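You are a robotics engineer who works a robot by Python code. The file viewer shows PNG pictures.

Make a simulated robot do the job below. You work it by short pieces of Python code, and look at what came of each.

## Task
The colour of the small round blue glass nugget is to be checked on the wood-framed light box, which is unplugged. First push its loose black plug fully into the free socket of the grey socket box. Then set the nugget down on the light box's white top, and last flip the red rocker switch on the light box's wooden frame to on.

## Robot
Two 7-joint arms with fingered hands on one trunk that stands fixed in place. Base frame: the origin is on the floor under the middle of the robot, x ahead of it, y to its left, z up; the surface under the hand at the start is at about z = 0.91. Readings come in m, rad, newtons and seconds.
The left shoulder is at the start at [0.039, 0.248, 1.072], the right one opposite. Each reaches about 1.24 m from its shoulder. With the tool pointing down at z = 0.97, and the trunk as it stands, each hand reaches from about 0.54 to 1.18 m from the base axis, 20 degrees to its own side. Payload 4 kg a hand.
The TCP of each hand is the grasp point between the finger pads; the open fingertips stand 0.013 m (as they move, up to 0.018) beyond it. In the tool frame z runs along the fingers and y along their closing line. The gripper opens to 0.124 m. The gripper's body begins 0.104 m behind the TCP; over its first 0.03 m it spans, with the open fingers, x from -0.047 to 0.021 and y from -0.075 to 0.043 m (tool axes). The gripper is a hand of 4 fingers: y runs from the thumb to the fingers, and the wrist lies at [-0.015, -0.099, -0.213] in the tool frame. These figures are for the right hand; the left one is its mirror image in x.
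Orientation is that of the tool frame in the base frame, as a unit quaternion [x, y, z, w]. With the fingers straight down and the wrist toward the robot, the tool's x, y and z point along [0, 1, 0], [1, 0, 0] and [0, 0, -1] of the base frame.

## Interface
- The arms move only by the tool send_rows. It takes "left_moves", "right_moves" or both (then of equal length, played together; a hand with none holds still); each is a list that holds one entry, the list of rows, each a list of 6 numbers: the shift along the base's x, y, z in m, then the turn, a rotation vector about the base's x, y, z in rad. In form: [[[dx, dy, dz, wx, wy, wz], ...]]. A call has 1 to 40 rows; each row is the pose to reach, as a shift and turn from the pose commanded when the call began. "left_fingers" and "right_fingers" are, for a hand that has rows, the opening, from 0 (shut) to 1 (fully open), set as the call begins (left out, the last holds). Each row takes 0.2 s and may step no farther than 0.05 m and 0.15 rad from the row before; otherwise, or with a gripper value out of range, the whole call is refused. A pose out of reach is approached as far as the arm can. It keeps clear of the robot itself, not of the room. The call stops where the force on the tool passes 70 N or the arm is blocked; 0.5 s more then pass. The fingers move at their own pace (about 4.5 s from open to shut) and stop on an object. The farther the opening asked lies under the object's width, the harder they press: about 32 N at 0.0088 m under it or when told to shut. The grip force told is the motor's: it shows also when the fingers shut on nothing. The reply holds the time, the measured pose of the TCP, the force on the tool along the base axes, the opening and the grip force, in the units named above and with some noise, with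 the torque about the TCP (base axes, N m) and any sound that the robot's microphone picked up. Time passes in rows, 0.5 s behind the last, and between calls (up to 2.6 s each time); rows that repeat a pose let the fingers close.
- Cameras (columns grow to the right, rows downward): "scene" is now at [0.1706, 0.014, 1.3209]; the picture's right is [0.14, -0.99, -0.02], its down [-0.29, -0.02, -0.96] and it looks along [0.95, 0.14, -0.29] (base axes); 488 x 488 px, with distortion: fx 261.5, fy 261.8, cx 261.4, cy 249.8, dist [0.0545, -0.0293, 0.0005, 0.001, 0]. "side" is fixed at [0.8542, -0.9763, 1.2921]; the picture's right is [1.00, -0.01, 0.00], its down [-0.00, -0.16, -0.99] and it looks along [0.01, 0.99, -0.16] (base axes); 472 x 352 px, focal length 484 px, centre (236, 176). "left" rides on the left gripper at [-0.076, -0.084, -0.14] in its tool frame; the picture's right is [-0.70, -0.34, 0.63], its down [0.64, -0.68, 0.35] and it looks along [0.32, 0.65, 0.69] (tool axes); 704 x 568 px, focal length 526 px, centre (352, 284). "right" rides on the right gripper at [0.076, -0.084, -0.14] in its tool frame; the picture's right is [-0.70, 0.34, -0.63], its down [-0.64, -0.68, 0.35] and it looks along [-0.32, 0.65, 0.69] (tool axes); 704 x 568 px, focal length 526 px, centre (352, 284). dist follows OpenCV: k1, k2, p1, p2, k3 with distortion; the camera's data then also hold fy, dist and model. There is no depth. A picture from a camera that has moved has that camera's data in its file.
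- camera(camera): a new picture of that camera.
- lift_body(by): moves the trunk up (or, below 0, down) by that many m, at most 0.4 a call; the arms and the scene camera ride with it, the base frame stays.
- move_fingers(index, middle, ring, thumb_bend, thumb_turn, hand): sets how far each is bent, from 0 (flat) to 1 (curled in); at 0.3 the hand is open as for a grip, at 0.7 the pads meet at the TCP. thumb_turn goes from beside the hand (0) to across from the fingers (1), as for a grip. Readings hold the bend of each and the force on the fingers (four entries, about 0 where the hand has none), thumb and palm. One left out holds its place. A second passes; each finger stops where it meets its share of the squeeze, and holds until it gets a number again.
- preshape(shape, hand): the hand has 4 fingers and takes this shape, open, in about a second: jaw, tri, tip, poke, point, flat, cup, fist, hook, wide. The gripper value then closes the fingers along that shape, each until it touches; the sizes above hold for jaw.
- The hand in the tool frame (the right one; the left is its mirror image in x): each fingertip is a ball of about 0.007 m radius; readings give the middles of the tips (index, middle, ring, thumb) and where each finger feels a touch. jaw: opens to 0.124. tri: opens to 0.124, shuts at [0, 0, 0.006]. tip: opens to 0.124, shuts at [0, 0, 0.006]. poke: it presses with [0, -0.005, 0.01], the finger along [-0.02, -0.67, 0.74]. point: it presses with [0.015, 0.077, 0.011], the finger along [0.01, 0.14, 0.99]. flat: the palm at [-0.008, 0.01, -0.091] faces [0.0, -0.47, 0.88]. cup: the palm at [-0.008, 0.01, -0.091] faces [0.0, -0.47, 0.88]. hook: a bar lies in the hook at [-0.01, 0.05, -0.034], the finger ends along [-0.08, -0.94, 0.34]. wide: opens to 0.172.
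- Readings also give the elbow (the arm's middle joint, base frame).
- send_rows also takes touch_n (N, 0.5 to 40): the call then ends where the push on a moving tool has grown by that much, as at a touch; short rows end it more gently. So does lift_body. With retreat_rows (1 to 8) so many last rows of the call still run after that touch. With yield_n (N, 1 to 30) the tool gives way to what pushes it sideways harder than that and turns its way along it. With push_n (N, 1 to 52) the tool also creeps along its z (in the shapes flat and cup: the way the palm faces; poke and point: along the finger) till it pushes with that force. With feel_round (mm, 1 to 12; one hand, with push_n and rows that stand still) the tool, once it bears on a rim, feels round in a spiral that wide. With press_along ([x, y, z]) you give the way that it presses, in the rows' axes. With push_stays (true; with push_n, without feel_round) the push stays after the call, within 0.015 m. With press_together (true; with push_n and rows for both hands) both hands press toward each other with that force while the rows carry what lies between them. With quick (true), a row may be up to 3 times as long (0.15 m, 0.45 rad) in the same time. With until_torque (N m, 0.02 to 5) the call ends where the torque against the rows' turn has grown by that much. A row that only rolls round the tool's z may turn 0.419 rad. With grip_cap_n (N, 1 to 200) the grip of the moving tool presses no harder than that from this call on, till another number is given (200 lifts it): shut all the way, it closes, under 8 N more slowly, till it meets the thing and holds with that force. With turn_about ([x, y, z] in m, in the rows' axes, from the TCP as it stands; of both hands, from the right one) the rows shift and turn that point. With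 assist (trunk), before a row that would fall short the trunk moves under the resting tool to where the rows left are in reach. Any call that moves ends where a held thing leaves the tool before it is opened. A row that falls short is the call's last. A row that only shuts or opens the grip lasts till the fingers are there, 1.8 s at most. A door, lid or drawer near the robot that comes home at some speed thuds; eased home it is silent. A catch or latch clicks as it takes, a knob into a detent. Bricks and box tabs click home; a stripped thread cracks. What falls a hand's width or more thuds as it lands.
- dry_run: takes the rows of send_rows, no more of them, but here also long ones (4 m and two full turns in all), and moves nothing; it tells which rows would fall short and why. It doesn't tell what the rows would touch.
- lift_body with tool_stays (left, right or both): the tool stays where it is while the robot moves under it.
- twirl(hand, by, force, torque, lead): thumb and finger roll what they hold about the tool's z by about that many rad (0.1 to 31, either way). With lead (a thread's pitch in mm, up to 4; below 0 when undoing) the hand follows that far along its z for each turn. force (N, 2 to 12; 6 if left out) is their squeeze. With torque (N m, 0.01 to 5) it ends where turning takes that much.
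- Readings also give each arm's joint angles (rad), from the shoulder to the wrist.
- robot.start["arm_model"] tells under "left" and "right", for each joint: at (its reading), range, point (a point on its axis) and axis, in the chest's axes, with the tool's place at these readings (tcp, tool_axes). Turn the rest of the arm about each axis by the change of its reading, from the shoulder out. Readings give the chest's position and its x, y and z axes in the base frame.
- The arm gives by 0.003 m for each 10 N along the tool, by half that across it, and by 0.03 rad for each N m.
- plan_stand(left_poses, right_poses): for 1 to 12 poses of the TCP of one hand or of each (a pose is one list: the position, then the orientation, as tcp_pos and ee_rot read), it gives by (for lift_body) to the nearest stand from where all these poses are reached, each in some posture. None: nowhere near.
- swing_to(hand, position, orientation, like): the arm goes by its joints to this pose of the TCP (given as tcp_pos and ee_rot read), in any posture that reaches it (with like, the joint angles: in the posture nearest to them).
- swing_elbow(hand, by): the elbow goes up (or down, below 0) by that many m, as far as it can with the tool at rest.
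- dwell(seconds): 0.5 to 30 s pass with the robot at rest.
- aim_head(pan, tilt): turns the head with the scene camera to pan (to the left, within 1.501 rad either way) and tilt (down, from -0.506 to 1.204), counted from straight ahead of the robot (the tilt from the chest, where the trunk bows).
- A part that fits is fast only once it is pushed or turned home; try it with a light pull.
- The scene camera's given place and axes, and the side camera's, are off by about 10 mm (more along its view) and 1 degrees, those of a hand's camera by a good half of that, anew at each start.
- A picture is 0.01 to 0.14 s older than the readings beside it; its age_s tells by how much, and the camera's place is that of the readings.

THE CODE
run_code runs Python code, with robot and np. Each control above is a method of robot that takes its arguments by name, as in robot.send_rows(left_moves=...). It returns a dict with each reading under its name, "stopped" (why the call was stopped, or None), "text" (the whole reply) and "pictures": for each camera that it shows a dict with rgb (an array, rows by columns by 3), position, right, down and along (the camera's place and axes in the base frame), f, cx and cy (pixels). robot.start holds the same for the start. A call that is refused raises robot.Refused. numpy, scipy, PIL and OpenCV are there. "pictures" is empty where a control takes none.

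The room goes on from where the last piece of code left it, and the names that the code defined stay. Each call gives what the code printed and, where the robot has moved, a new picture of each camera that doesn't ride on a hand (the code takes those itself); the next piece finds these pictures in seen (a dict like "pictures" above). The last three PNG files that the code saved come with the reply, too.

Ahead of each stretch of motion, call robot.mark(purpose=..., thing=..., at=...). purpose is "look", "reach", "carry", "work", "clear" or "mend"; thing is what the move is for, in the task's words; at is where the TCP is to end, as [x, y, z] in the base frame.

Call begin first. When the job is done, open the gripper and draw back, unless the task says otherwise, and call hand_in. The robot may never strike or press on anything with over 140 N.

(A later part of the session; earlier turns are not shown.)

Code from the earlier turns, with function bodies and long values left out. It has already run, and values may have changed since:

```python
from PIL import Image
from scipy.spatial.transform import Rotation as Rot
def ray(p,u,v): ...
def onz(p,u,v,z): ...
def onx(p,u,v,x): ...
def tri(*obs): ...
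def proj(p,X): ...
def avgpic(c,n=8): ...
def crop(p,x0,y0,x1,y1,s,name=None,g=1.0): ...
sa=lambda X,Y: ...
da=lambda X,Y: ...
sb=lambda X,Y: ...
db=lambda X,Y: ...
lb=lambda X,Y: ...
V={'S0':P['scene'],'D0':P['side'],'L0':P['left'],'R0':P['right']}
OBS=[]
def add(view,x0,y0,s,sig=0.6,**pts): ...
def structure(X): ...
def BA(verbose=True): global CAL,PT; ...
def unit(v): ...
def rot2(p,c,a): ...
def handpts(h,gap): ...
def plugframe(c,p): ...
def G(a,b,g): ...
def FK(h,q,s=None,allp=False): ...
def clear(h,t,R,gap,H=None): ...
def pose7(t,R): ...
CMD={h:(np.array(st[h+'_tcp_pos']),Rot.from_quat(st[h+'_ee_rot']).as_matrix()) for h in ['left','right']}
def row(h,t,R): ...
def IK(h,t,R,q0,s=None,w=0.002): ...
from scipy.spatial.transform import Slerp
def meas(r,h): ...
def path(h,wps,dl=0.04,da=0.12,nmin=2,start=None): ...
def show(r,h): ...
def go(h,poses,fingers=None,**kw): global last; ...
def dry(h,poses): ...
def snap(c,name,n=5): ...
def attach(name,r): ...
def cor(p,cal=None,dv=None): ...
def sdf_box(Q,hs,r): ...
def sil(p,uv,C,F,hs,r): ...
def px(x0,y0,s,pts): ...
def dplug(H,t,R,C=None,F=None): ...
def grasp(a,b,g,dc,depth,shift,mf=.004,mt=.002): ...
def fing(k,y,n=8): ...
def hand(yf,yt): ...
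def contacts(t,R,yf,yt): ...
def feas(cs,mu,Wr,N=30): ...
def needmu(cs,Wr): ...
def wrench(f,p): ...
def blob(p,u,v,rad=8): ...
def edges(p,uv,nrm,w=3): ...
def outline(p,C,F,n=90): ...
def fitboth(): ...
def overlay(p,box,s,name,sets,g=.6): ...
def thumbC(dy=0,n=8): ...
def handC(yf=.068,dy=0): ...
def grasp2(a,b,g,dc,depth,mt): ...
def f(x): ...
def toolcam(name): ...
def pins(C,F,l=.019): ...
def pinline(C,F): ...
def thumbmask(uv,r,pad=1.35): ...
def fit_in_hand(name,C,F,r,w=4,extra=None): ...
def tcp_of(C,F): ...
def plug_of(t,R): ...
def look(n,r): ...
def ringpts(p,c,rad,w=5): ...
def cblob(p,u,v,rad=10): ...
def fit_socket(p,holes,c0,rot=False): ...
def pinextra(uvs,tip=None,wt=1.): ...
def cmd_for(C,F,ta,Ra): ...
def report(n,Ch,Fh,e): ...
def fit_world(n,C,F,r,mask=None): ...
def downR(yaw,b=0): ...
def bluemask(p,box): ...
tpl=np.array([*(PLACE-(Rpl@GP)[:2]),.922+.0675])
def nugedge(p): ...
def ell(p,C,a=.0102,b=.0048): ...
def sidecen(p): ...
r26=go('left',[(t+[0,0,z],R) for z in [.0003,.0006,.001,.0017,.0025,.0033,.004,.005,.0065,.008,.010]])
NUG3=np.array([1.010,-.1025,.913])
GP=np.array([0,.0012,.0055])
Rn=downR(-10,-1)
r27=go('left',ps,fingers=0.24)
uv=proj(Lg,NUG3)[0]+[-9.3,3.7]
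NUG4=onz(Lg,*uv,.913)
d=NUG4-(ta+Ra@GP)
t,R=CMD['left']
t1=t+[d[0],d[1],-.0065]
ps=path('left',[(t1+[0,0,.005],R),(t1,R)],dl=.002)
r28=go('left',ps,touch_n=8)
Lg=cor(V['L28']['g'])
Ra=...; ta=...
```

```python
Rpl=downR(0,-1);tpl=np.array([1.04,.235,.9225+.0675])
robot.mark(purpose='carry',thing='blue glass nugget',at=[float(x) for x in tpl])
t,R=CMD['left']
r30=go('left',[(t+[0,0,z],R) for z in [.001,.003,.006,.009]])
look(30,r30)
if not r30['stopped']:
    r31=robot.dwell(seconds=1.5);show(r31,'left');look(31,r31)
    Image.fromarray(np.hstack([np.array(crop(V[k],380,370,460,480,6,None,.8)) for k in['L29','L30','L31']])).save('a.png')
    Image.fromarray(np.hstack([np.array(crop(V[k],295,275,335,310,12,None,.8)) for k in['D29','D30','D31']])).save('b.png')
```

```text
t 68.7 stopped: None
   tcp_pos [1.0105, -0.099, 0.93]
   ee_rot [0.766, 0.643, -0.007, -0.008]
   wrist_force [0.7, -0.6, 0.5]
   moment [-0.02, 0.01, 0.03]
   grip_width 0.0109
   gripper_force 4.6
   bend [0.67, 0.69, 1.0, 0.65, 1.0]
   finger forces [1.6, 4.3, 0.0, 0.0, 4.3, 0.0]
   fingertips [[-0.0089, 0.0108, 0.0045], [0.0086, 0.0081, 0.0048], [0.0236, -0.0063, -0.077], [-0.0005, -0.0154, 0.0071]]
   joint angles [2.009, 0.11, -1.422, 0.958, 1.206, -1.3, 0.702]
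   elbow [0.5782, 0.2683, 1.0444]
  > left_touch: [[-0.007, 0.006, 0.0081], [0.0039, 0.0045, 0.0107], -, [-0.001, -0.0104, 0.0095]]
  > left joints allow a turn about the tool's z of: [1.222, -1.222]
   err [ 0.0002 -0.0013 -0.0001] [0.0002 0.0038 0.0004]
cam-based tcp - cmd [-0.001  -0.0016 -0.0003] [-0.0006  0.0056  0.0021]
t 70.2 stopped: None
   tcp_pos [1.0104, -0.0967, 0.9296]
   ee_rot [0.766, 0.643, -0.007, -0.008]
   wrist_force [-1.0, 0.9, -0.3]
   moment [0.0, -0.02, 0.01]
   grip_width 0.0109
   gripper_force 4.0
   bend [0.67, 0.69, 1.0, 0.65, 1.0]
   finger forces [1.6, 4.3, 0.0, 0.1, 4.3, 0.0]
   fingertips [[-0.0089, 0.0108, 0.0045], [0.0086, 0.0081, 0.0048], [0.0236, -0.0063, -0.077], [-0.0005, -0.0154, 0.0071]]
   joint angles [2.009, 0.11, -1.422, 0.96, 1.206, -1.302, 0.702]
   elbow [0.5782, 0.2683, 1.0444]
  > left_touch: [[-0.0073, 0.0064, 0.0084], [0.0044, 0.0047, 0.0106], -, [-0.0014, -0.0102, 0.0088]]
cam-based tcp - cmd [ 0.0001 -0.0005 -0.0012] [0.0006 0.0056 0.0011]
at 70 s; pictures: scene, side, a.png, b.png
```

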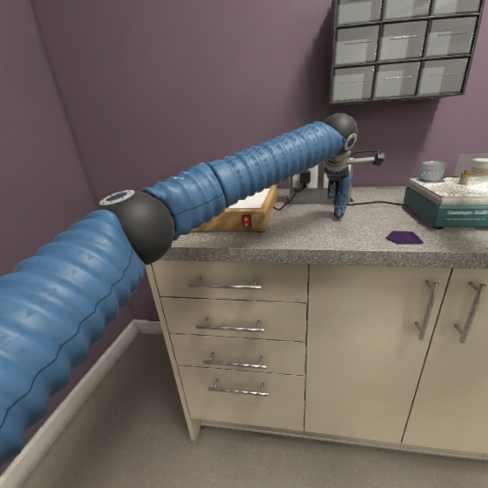

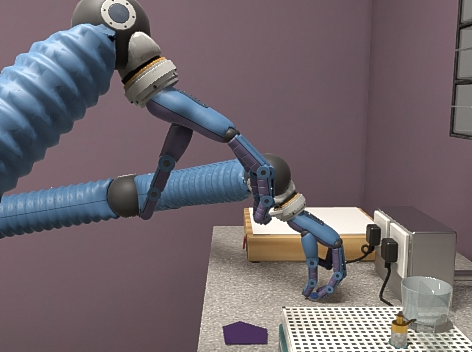

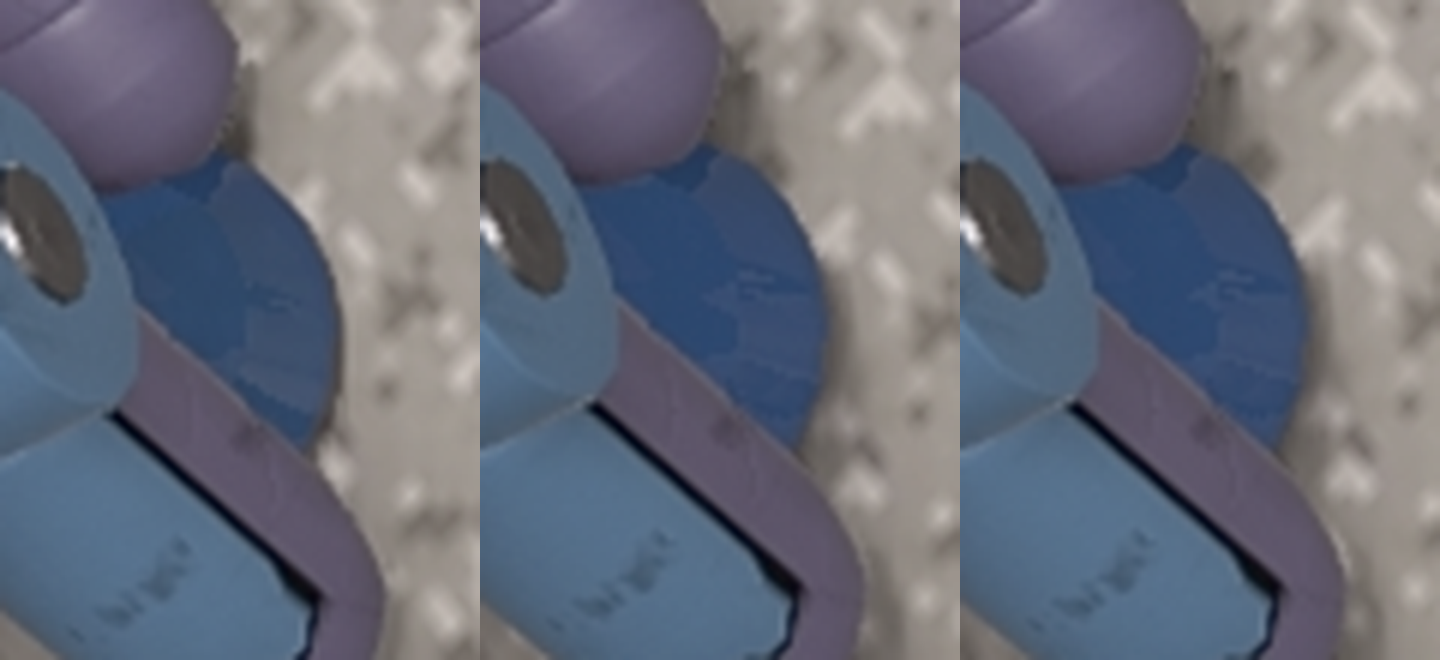

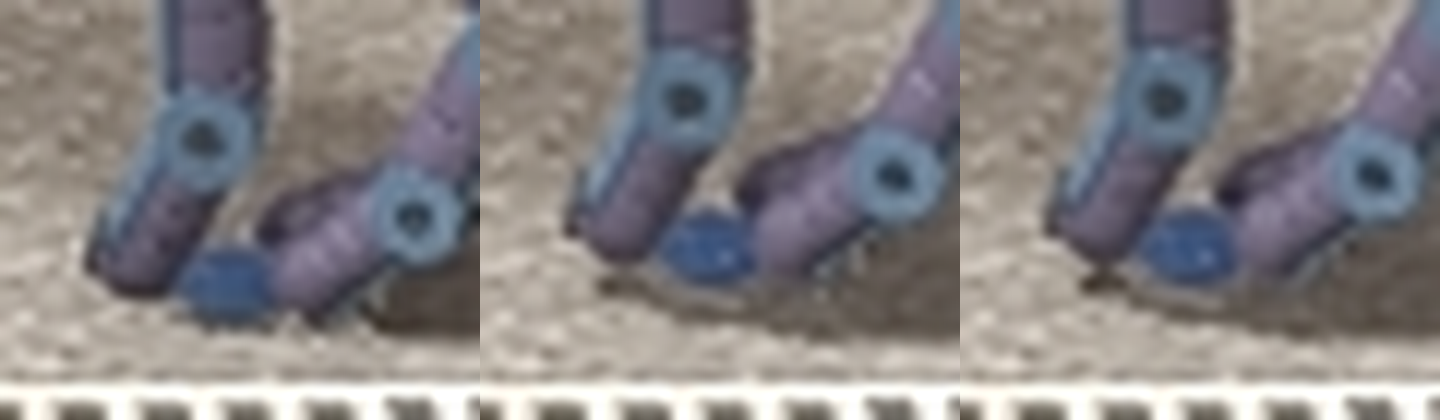

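```python
t,R=CMD['left'];sl=Slerp([0,1],Rot.from_matrix([R,Rpl]))
ps=path('left',[([1.003,-.06,.965],sl(.1).as_matrix()),([.995,.05,1.014],sl(.45).as_matrix()),([1.015,.16,1.016],sl(.8).as_matrix()),([1.037,.228,1.006],Rpl),(tpl+[0,0,.007],Rpl)],dl=.025)
Hc=hand(.01,-.016);print([min(v[0] for v in clear('left',t,R,0,Hc).values()) for t,R in ps]);dry('left',ps)
r32=go('left',ps)
if not r32['stopped'] and r32['left_finger forces'][4]>1:
    t,R=CMD['left']
    r33=go('left',[(t-[0,0,z],R) for z in [.002,.004,.005,.006,.007,.008,.009,.010,.011,.012]],touch_n=2.5)
look(33,last);crop(V['L33'],200,200,704,568,3,'a.png',.9);crop(V['D33'],260,160,370,250,11,'b.png',.9)
```

```text
[12.1, 24.0, 39.4, 49.8, 47.2, 49.3, 51.8, 49.5, 32.8, 24.8, 24.6, 24.8, 24.7, 22.6, 18.1, 13.0, 5.9]
17 every row is in reach
t 74.1 stopped: None
   tcp_pos [1.0407, 0.2344, 0.9959]
   ee_rot [0.708, 0.707, -0.007, -0.008]
   wrist_force [0.8, 0.3, -0.1]
   moment [0.02, -0.01, -0.05]
   grip_width 0.0104
   gripper_force 4.2
   bend [0.67, 0.69, 1.0, 0.65, 1.0]
   finger forces [1.2, 4.5, 0.0, 0.0, 3.8, 0.0]
   fingertips [[-0.0089, 0.0108, 0.0045], [0.0086, 0.0081, 0.0048], [0.0238, -0.0064, -0.0758], [-0.0005, -0.0154, 0.0071]]
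   joint angles [2.051, 0.485, -1.382, 1.025, 1.253, -1.358, 0.534]
   elbow [0.5305, 0.4599, 1.0626]
  > left_touch: [[-0.007, 0.0069, 0.0078], [0.0046, 0.0047, 0.011], -, [-0.001, -0.0099, 0.009]]
  > left joints allow a turn about the tool's z of: [1.222, -1.571]
   err [ 0.0007 -0.0006 -0.0011] [ 0.0014  0.0037 -0.0014]
t 75.5 stopped: stopped in row 4 (left hand): the force on the tool changed by as much as was asked; the commanded pose now lies on the row's line, as far along as the tool got
   tcp_pos [1.041, 0.2343, 0.9929]
   ee_rot [0.708, 0.707, -0.006, -0.008]
   wrist_force [-0.3, 0.0, 1.0]
   moment [-0.01, 0.0, -0.03]
   grip_width 0.0107
   gripper_force 5.1
   bend [0.67, 0.7, 1.0, 0.65, 1.0]
   finger forces [2.0, 3.6, 0.1, 0.0, 4.4, 0.0]
   fingertips [[-0.0095, 0.0114, 0.0044], [0.0095, 0.0081, 0.0042], [0.0243, -0.0074, -0.0782], [-0.0007, -0.016, 0.0063]]
   joint angles [2.047, 0.487, -1.381, 1.026, 1.251, -1.356, 0.534]
   elbow [0.532, 0.4602, 1.0609]
  > left_touch: [[-0.0075, 0.0075, 0.0082], [0.0047, 0.0049, 0.0102], -, [-0.0018, -0.0103, 0.0094]]
  > left joints allow a turn about the tool's z of: [1.222, -1.571]
  > stopped in row 4 (left hand): the force on the tool changed by as much as was asked; the commanded pose now lies on the row's line, as far along as the tool got
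   err [ 0.001  -0.0007  0.0079] [ 0.0028  0.0023 -0.0014]
cam-based tcp - cmd [-0.0006 -0.0004  0.0012] [-0.0011  0.0007 -0.0027]
at 75 s; pictures: scene, side, a.png, b.png
```

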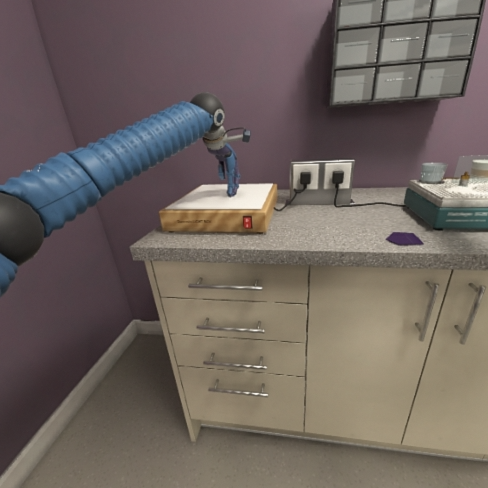

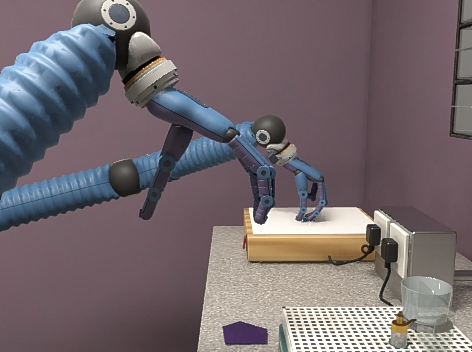

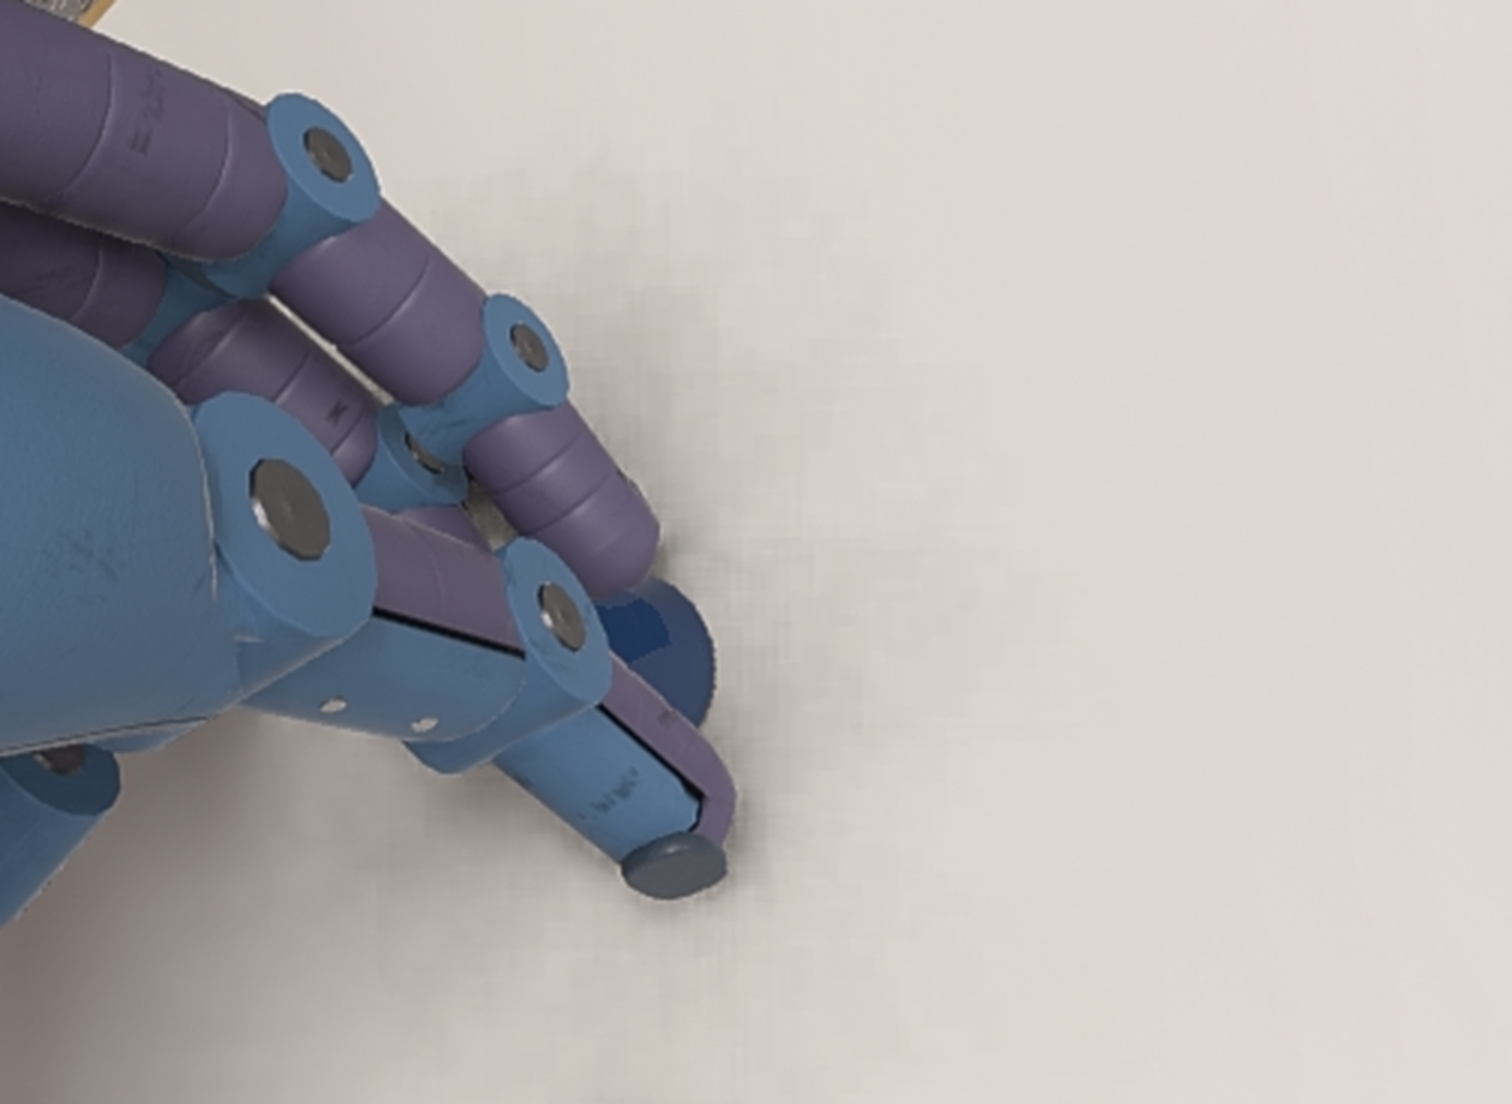

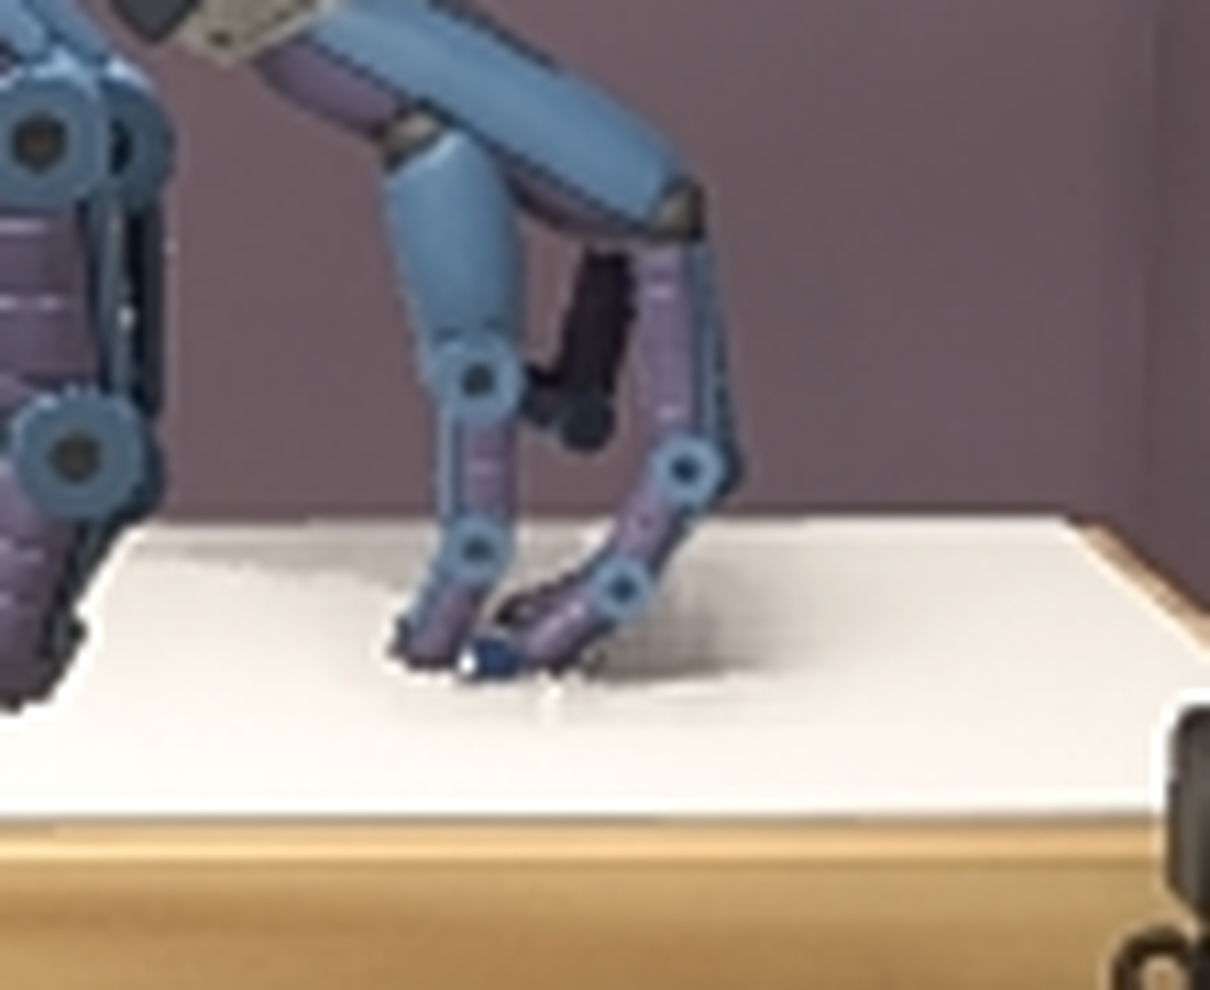

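```python
SW=np.array([PT['swI'][0],PT['swI'][1],.9355]);BALL=np.array([-.015,.076,.004])
for yaw,b in [(0,27),(-15,27),(-25,27),(0,32)]:
    Rs=downR(yaw,b);hov=SW+[-.032,0,.055]-Rs@BALL;t,R=CMD['left'];sl=Slerp([0,1],Rot.from_matrix([R,Rs]))
    up=t+[-.004,0,.03]
    ps=path('left',[(np.array([.93,.215,1.035]),sl(.35).as_matrix()),(np.array([.83,hov[1]+.01,1.005]),sl(.8).as_matrix()),(hov,Rs)],dl=.035,start=(up,R))
    print(yaw,b,hov,[min(v[0] for v in clear('left',t,R,0,hand(.025,-.025)).values()) for t,R in ps])
    dry('left',[(up,R)]+ps+[(SW+[-.02,0,0]-Rs@BALL,Rs),(SW+[.008,0,0]-Rs@BALL,Rs)])
    print(IK('left',SW-Rs@BALL,Rs,last['left_joint angles'],last))
```

```text
0 27 [0.7793 0.1702 0.9596] [34.5, 38.1, 40.4, 40.3, 37.8, 40.8, 36.7, 42.3, 49.1, 45.0, 43.6]
14 every row is in reach
(array([ 1.7957,  0.8528, -1.3154,  2.0815,  0.5972, -1.3649,  1.2329]), np.float64(4.110428894340785e-05))
-15 27 [0.7856 0.1877 0.9596] [34.8, 38.6, 40.6, 40.1, 37.2, 39.8, 38.4, 45.2, 42.4, 38.6]
13 every row is in reach
(array([ 1.7594,  0.9496, -1.2722,  2.0501,  0.7548, -1.0583,  0.981 ]), np.float64(4.041772607670172e-05))
-25 27 [0.7922 0.1982 0.9596] [34.8, 38.6, 40.7, 40.2, 37.2, 40.7, 37.7, 43.5, 39.8, 33.4]
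13 every row is in reach
(array([ 1.7615,  0.9943, -1.2768,  1.9971,  0.9356, -0.8681,  0.7535]), np.float64(3.605002993459495e-05))
0 32 [0.7823 0.1702 0.9536] [34.5, 37.9, 40.0, 39.7, 36.8, 40.4, 38.5, 44.4, 48.0, 37.7, 35.4]
14 every row is in reach
(array([ 1.7454,  0.8612, -1.3026,  2.1103,  0.4715, -1.3442,  1.2636]), np.float64(4.472035192901371e-05))
at 75 s; pictures: scene, side
```

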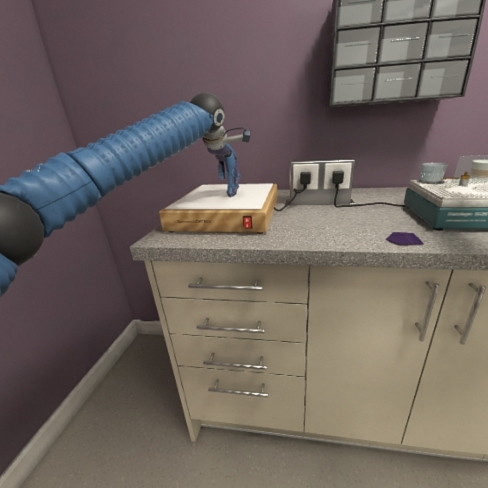

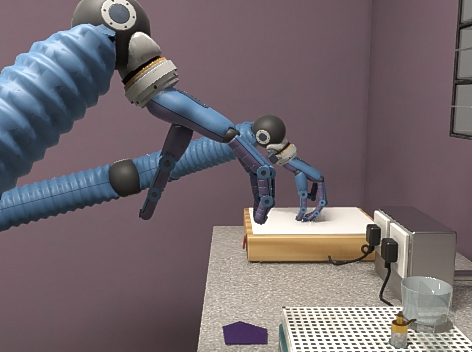

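```python
Rs=downR(0,27);hov=SW+[-.032,0,.055]-Rs@BALL;t,R=CMD['left'];sl=Slerp([0,1],Rot.from_matrix([R,Rs]));up=t+[-.002,0,.03]
robot.mark(purpose='clear',thing='blue glass nugget',at=[float(x) for x in up])
r34=go('left',[(t+[-.002*(z/.03)**2,0,z],R) for z in [0,0,.0005,.002,.008,.018,.03]],fingers=0.27)
look(34,r34);crop(V['L34'],200,200,704,568,2,'c.png',.9)
if not r34['stopped'] and max(r34['left_finger forces'])<.5:
    robot.mark(purpose='reach',thing='red rocker switch on the light box',at=[float(x) for x in SW-[.012,0,0]-Rs@BALL])
    ps=path('left',[(np.array([.93,.215,1.035]),sl(.35).as_matrix()),(np.array([.83,hov[1]+.01,1.005]),sl(.8).as_matrix()),(hov,Rs)],dl=.035)
    r35=go('left',ps)
    r36=robot.preshape(shape='point',hand='left');show(r36,'left')
    look(36,r36);Lg=cor(V['L36']['g'])
    overlay(Lg,(0,0,704,568),2,'a.png',[(proj(Lg,[PT['swI'],PT['swO'],PT['wFR']]),(0,255,0))],.8);crop(V['D36'],100,120,340,300,6,'b.png',.8)
```

```text
t 79.0 stopped: None
   tcp_pos [1.0389, 0.2338, 1.0228]
   ee_rot [0.708, 0.707, -0.006, -0.008]
   wrist_force [-0.1, 0.3, 0.3]
   moment [0.01, -0.03, -0.03]
   grip_width 0.0335
   gripper_force 0.0
   bend [0.59, 0.59, 0.95, 0.59, 1.0]
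   finger forces [0.1, 0.1, 0.1, 0.0, 0.0, 0.1]
   fingertips [[-0.0082, 0.0245, 0.0054], [0.0096, 0.0243, 0.0047], [0.0242, -0.0098, -0.0667], [0.0002, -0.0252, 0.0066]]
   joint angles [2.072, 0.471, -1.363, 0.995, 1.255, -1.386, 0.513]
   elbow [0.534, 0.4516, 1.0724]
  > left joints allow a turn about the tool's z of: [1.222, -1.396]
   err [-0.0001 -0.0005 -0.0001] [0. 0. 0.]
cam-based tcp - cmd [-0.0014 -0.0004 -0.001 ] [-0.0022  0.0025 -0.0021]
t 82.4 stopped: None
   tcp_pos [0.7803, 0.1701, 0.959]
   ee_rot [0.687, 0.688, 0.164, 0.167]
   wrist_force [-0.1, -0.4, 0.8]
   moment [-0.01, 0.02, 0.02]
   grip_width 0.0335
   gripper_force 0.0
   bend [0.59, 0.59, 0.95, 0.59, 1.0]
   finger forces [0.0, 0.1, 0.0, 0.0, 0.1, 0.1]
   fingertips [[-0.0082, 0.0245, 0.0054], [0.0096, 0.0243, 0.0047], [0.0242, -0.0098, -0.0667], [0.0002, -0.0252, 0.0066]]
   joint angles [1.983, 0.887, -1.401, 2.142, 0.719, -1.393, 1.283]
   elbow [0.4173, 0.6275, 1.0153]
  > left joints allow a turn about the tool's z of: [4.189, -1.745]
   err [ 0.001  -0.0001 -0.0006] [-0.0045 -0.0012  0.0004]
t 84.0 stopped: None
   tcp_pos [0.7802, 0.1701, 0.9592]
   ee_rot [0.687, 0.688, 0.164, 0.168]
   wrist_force [-0.3, 0.1, 0.1]
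   moment [0.02, 0.0, 0.02]
   grip_width 0.0004
   gripper_force 0.0
   bend [0.22, 0.98, 0.98, 1.0, 0.87]
   finger forces [0.0, 0.1, 0.0, 0.1, 0.1, 0.0]
   fingertips [[-0.0153, 0.082, 0.0021], [0.011, -0.0121, -0.0659], [0.023, -0.0145, -0.0721], [-0.0215, 0.0516, -0.0319]]
   joint angles [1.983, 0.887, -1.401, 2.142, 0.719, -1.393, 1.283]
   elbow [0.4173, 0.6275, 1.0153]
cam-based tcp - cmd [ 0.0002  0.0004 -0.    ] [-0.004  -0.0018 -0.0022]
at 84 s; pictures: scene, side, c.png, a.png, b.png
```

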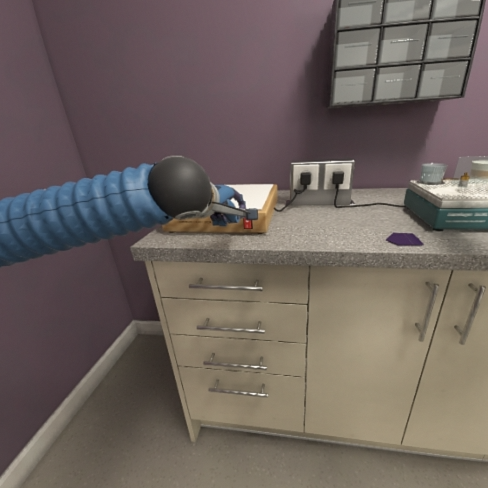

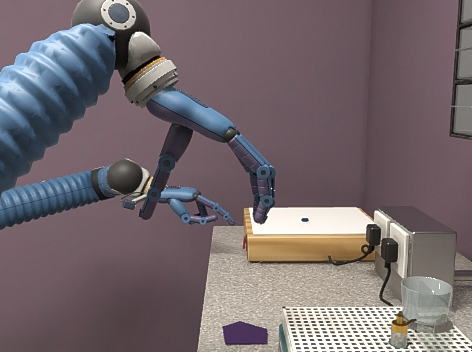

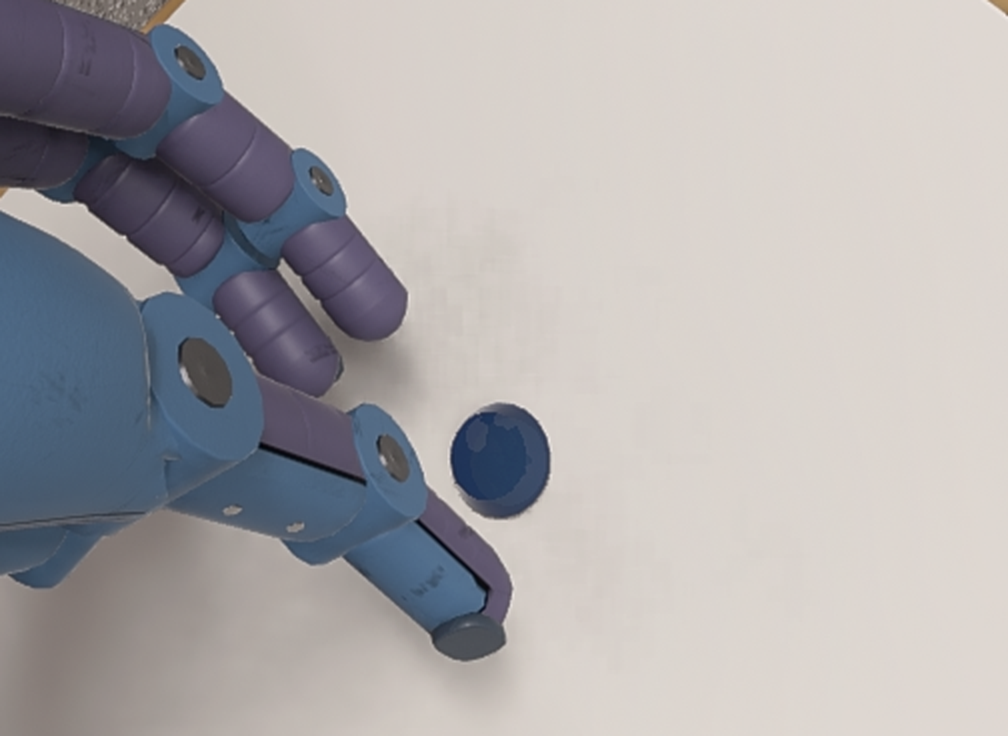

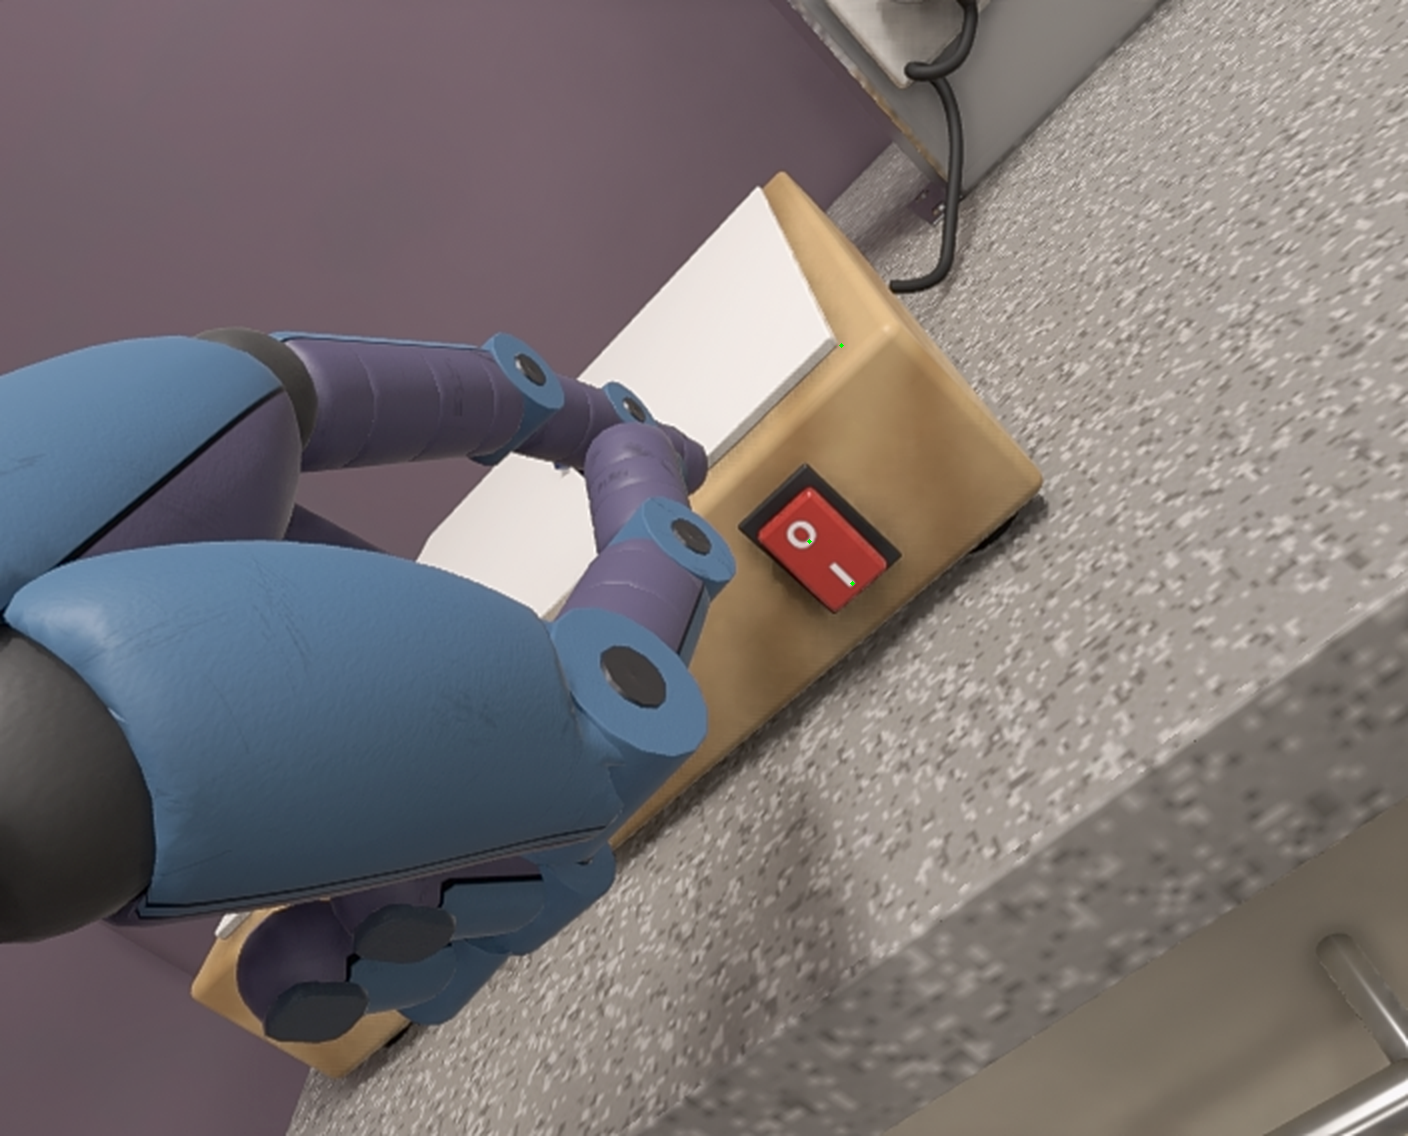

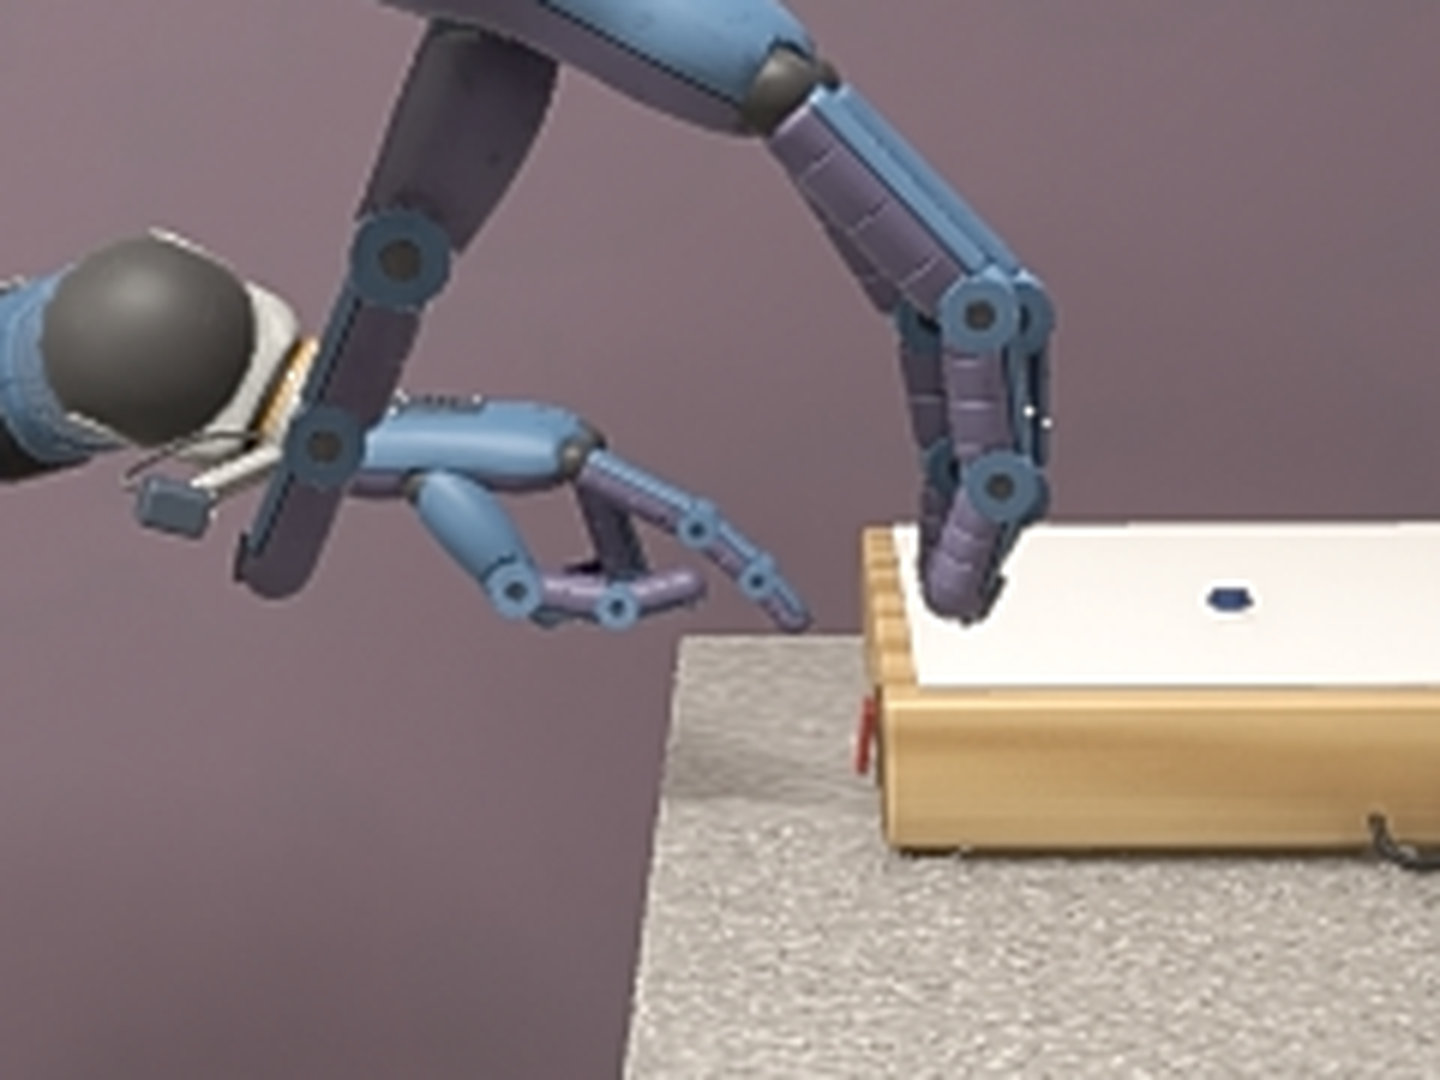

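```python
oI=[(cor(V[o[0]]),o[2],o[3]) for o in OBS if o[1]=='swI' and o[0][0]=='L']
XI,e=tri(*oI,*[(Lg,421,287)]*6);print(XI,e,onx(Lg,421,287,.881),onx(cor(V['D36']),100+858/6,120+755/6,.881))
o,d=ray(cor(V['D36']),100+857/6,120+757/6);Xs=o+d*(.156-o[1])/d[1];print('side',Xs)
SW=onx(Lg,421,287,(XI[0]+Xs[0])/2);SW[2]-=.001;print(SW)
BALL=np.array(r36['left_fingertips'][0]);tc=SW-[.008,0,0]-Rs@BALL
ps=path('left',[(tc+[-.014,0,.015],Rs),(tc-[.006,0,0],Rs)],dl=.015)
r37=go('left',ps)
look(37,r37);Lg=cor(V['L37']['g']);ta,Ra=V['L37']['gt'];tip=ta+Ra@r37['left_fingertips'][0];print('tip-SW',tip-SW)
crop(V['L37'],240,130,460,330,4,'c.png',.8)
if np.linalg.norm(r37['left_wrist_force'])<2.5 and np.abs((tip-SW)[1:]).max()<.003:
    robot.mark(purpose='work',thing='red rocker switch on the light box',at=[float(x) for x in tc+[.005,0,0]])
    r38=go('left',[(tc+[x,0,0],Rs) for x in [-.004,-.002,0,.0015,.003,.0045,.006,.0075]],touch_n=10)
    look(38,r38);crop(V['L38'],140,30,560,400,3,'a.png',.9);crop(V['D38'],190,195,330,290,10,'b.png',.9)
```

```text
[0.8765 0.1544 0.9427] [0.0011, 0.0011, 0.0003, 0.0003, 0.0003, 0.0003, 0.0003, 0.0003] [0.881  0.1552 0.9408] [0.881  0.2233 0.9163]
side [0.879  0.156  0.9367]
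[0.8778 0.1544 0.9413]
t 85.6 stopped: None
   tcp_pos [0.789, 0.1711, 0.9071]
   ee_rot [0.687, 0.688, 0.164, 0.167]
   wrist_force [0.2, 0.2, 0.9]
   moment [0.02, 0.02, -0.02]
   grip_width 0.0004
   gripper_force 0.1
   bend [0.25, 1.0, 1.0, 1.0, 0.89]
   finger forces [0.0, 0.0, 0.1, 0.1, 0.1, 0.0]
   fingertips [[-0.0149, 0.0759, 0.003], [0.0091, -0.0115, -0.0702], [0.0231, -0.0133, -0.0761], [-0.0204, 0.0483, -0.0305]]
   joint angles [1.916, 0.89, -1.442, 2.147, 0.627, -1.354, 1.323]
   elbow [0.4189, 0.6311, 0.9879]
  > left joints allow a turn about the tool's z of: [4.189, -1.745]
   err [-0.0007  0.0014  0.0011] [-0.0045 -0.0012  0.0004]
cam-based tcp - cmd [-0.0009 -0.001   0.0002] [-0.0037  0.0003 -0.0013]
tip-SW [-0.0199 -0.0006 -0.0034]
at 86 s; pictures: scene, side, c.png
```

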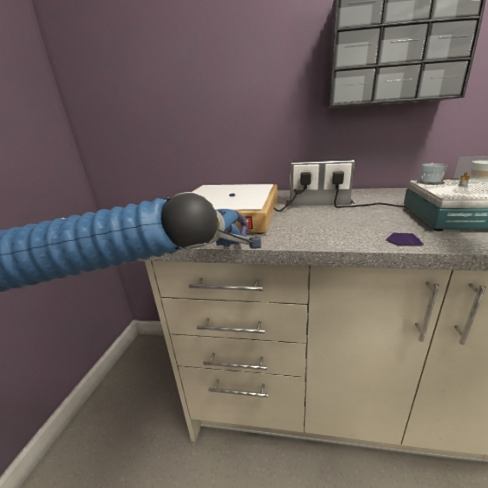

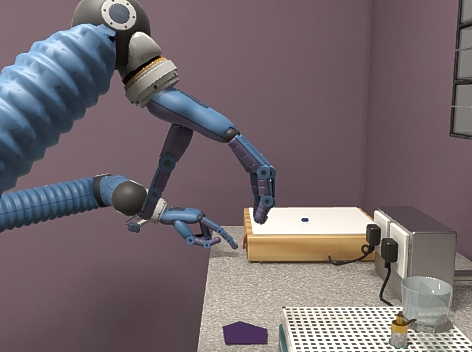

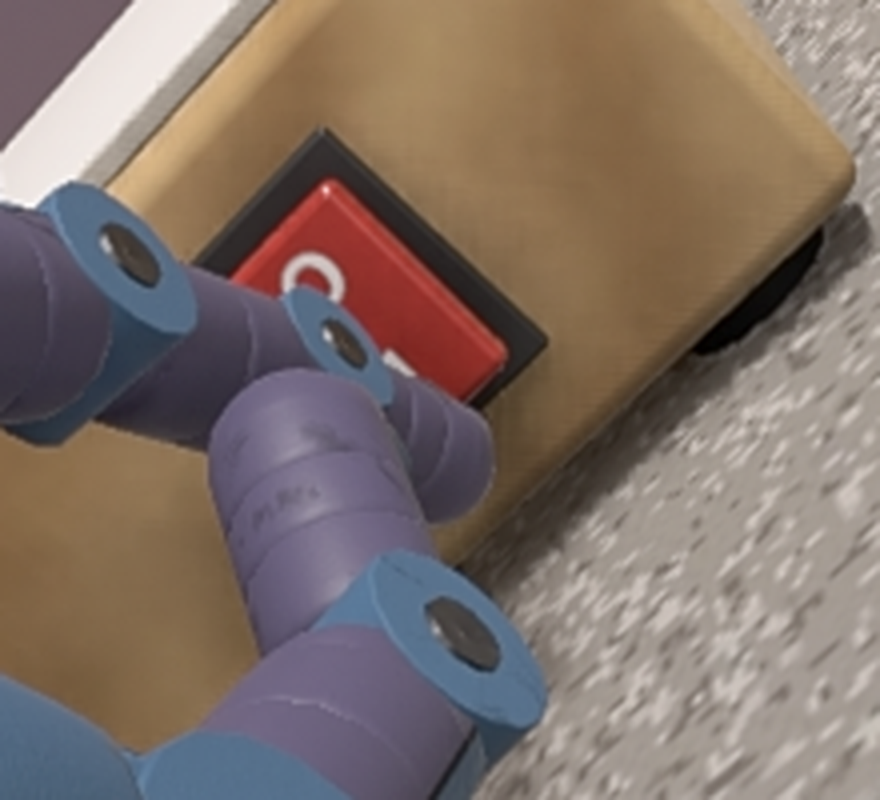

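```python
t,R=CMD['left']
robot.mark(purpose='work',thing='red rocker switch on the light box',at=[float(x) for x in t+[.018,0,.0025]])
r38=go('left',[(t+[x,.0003,.0025*min(1,x/.008)],R) for x in [.002,.005,.008,.011,.013,.015,.0165,.018,.0195,.021]],touch_n=10)
look(38,r38);crop(V['L38'],140,30,560,400,3,'a.png',.9);crop(V['D38'],190,195,330,290,10,'b.png',.9)
```

```text
t 88.1 stopped: None
   tcp_pos [0.8079, 0.1699, 0.9095]
   ee_rot [0.688, 0.685, 0.167, 0.172]
   wrist_force [-9.8, 0.5, 1.0]
   moment [-0.03, -0.33, -0.13]
   grip_width 0.1162
   gripper_force 0.0
   bend [0.28, 1.0, 1.0, 1.0, 0.89]
   finger forces [9.6, 0.0, 0.1, 0.0, 0.1, 0.0]
   fingertips [[-0.0133, 0.0704, 0.0058], [0.0091, -0.0115, -0.0702], [0.0231, -0.0133, -0.0761], [-0.0204, 0.0483, -0.0305]]
   joint angles [1.909, 0.874, -1.435, 2.103, 0.62, -1.326, 1.304]
   elbow [0.4261, 0.6262, 0.9892]
  > left_touch: [[-0.0099, 0.0768, 0.0118], -, -, -]
  > left joints allow a turn about the tool's z of: [4.014, -1.745]
  > heard: click
   err [-0.0028 -0.0001  0.001 ] [-0.0059 -0.0129 -0.0058]
cam-based tcp - cmd [-0.0026 -0.0018  0.001 ] [-0.0051 -0.0111 -0.0076]
at 88 s; pictures: scene, side, a.png, b.png
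```

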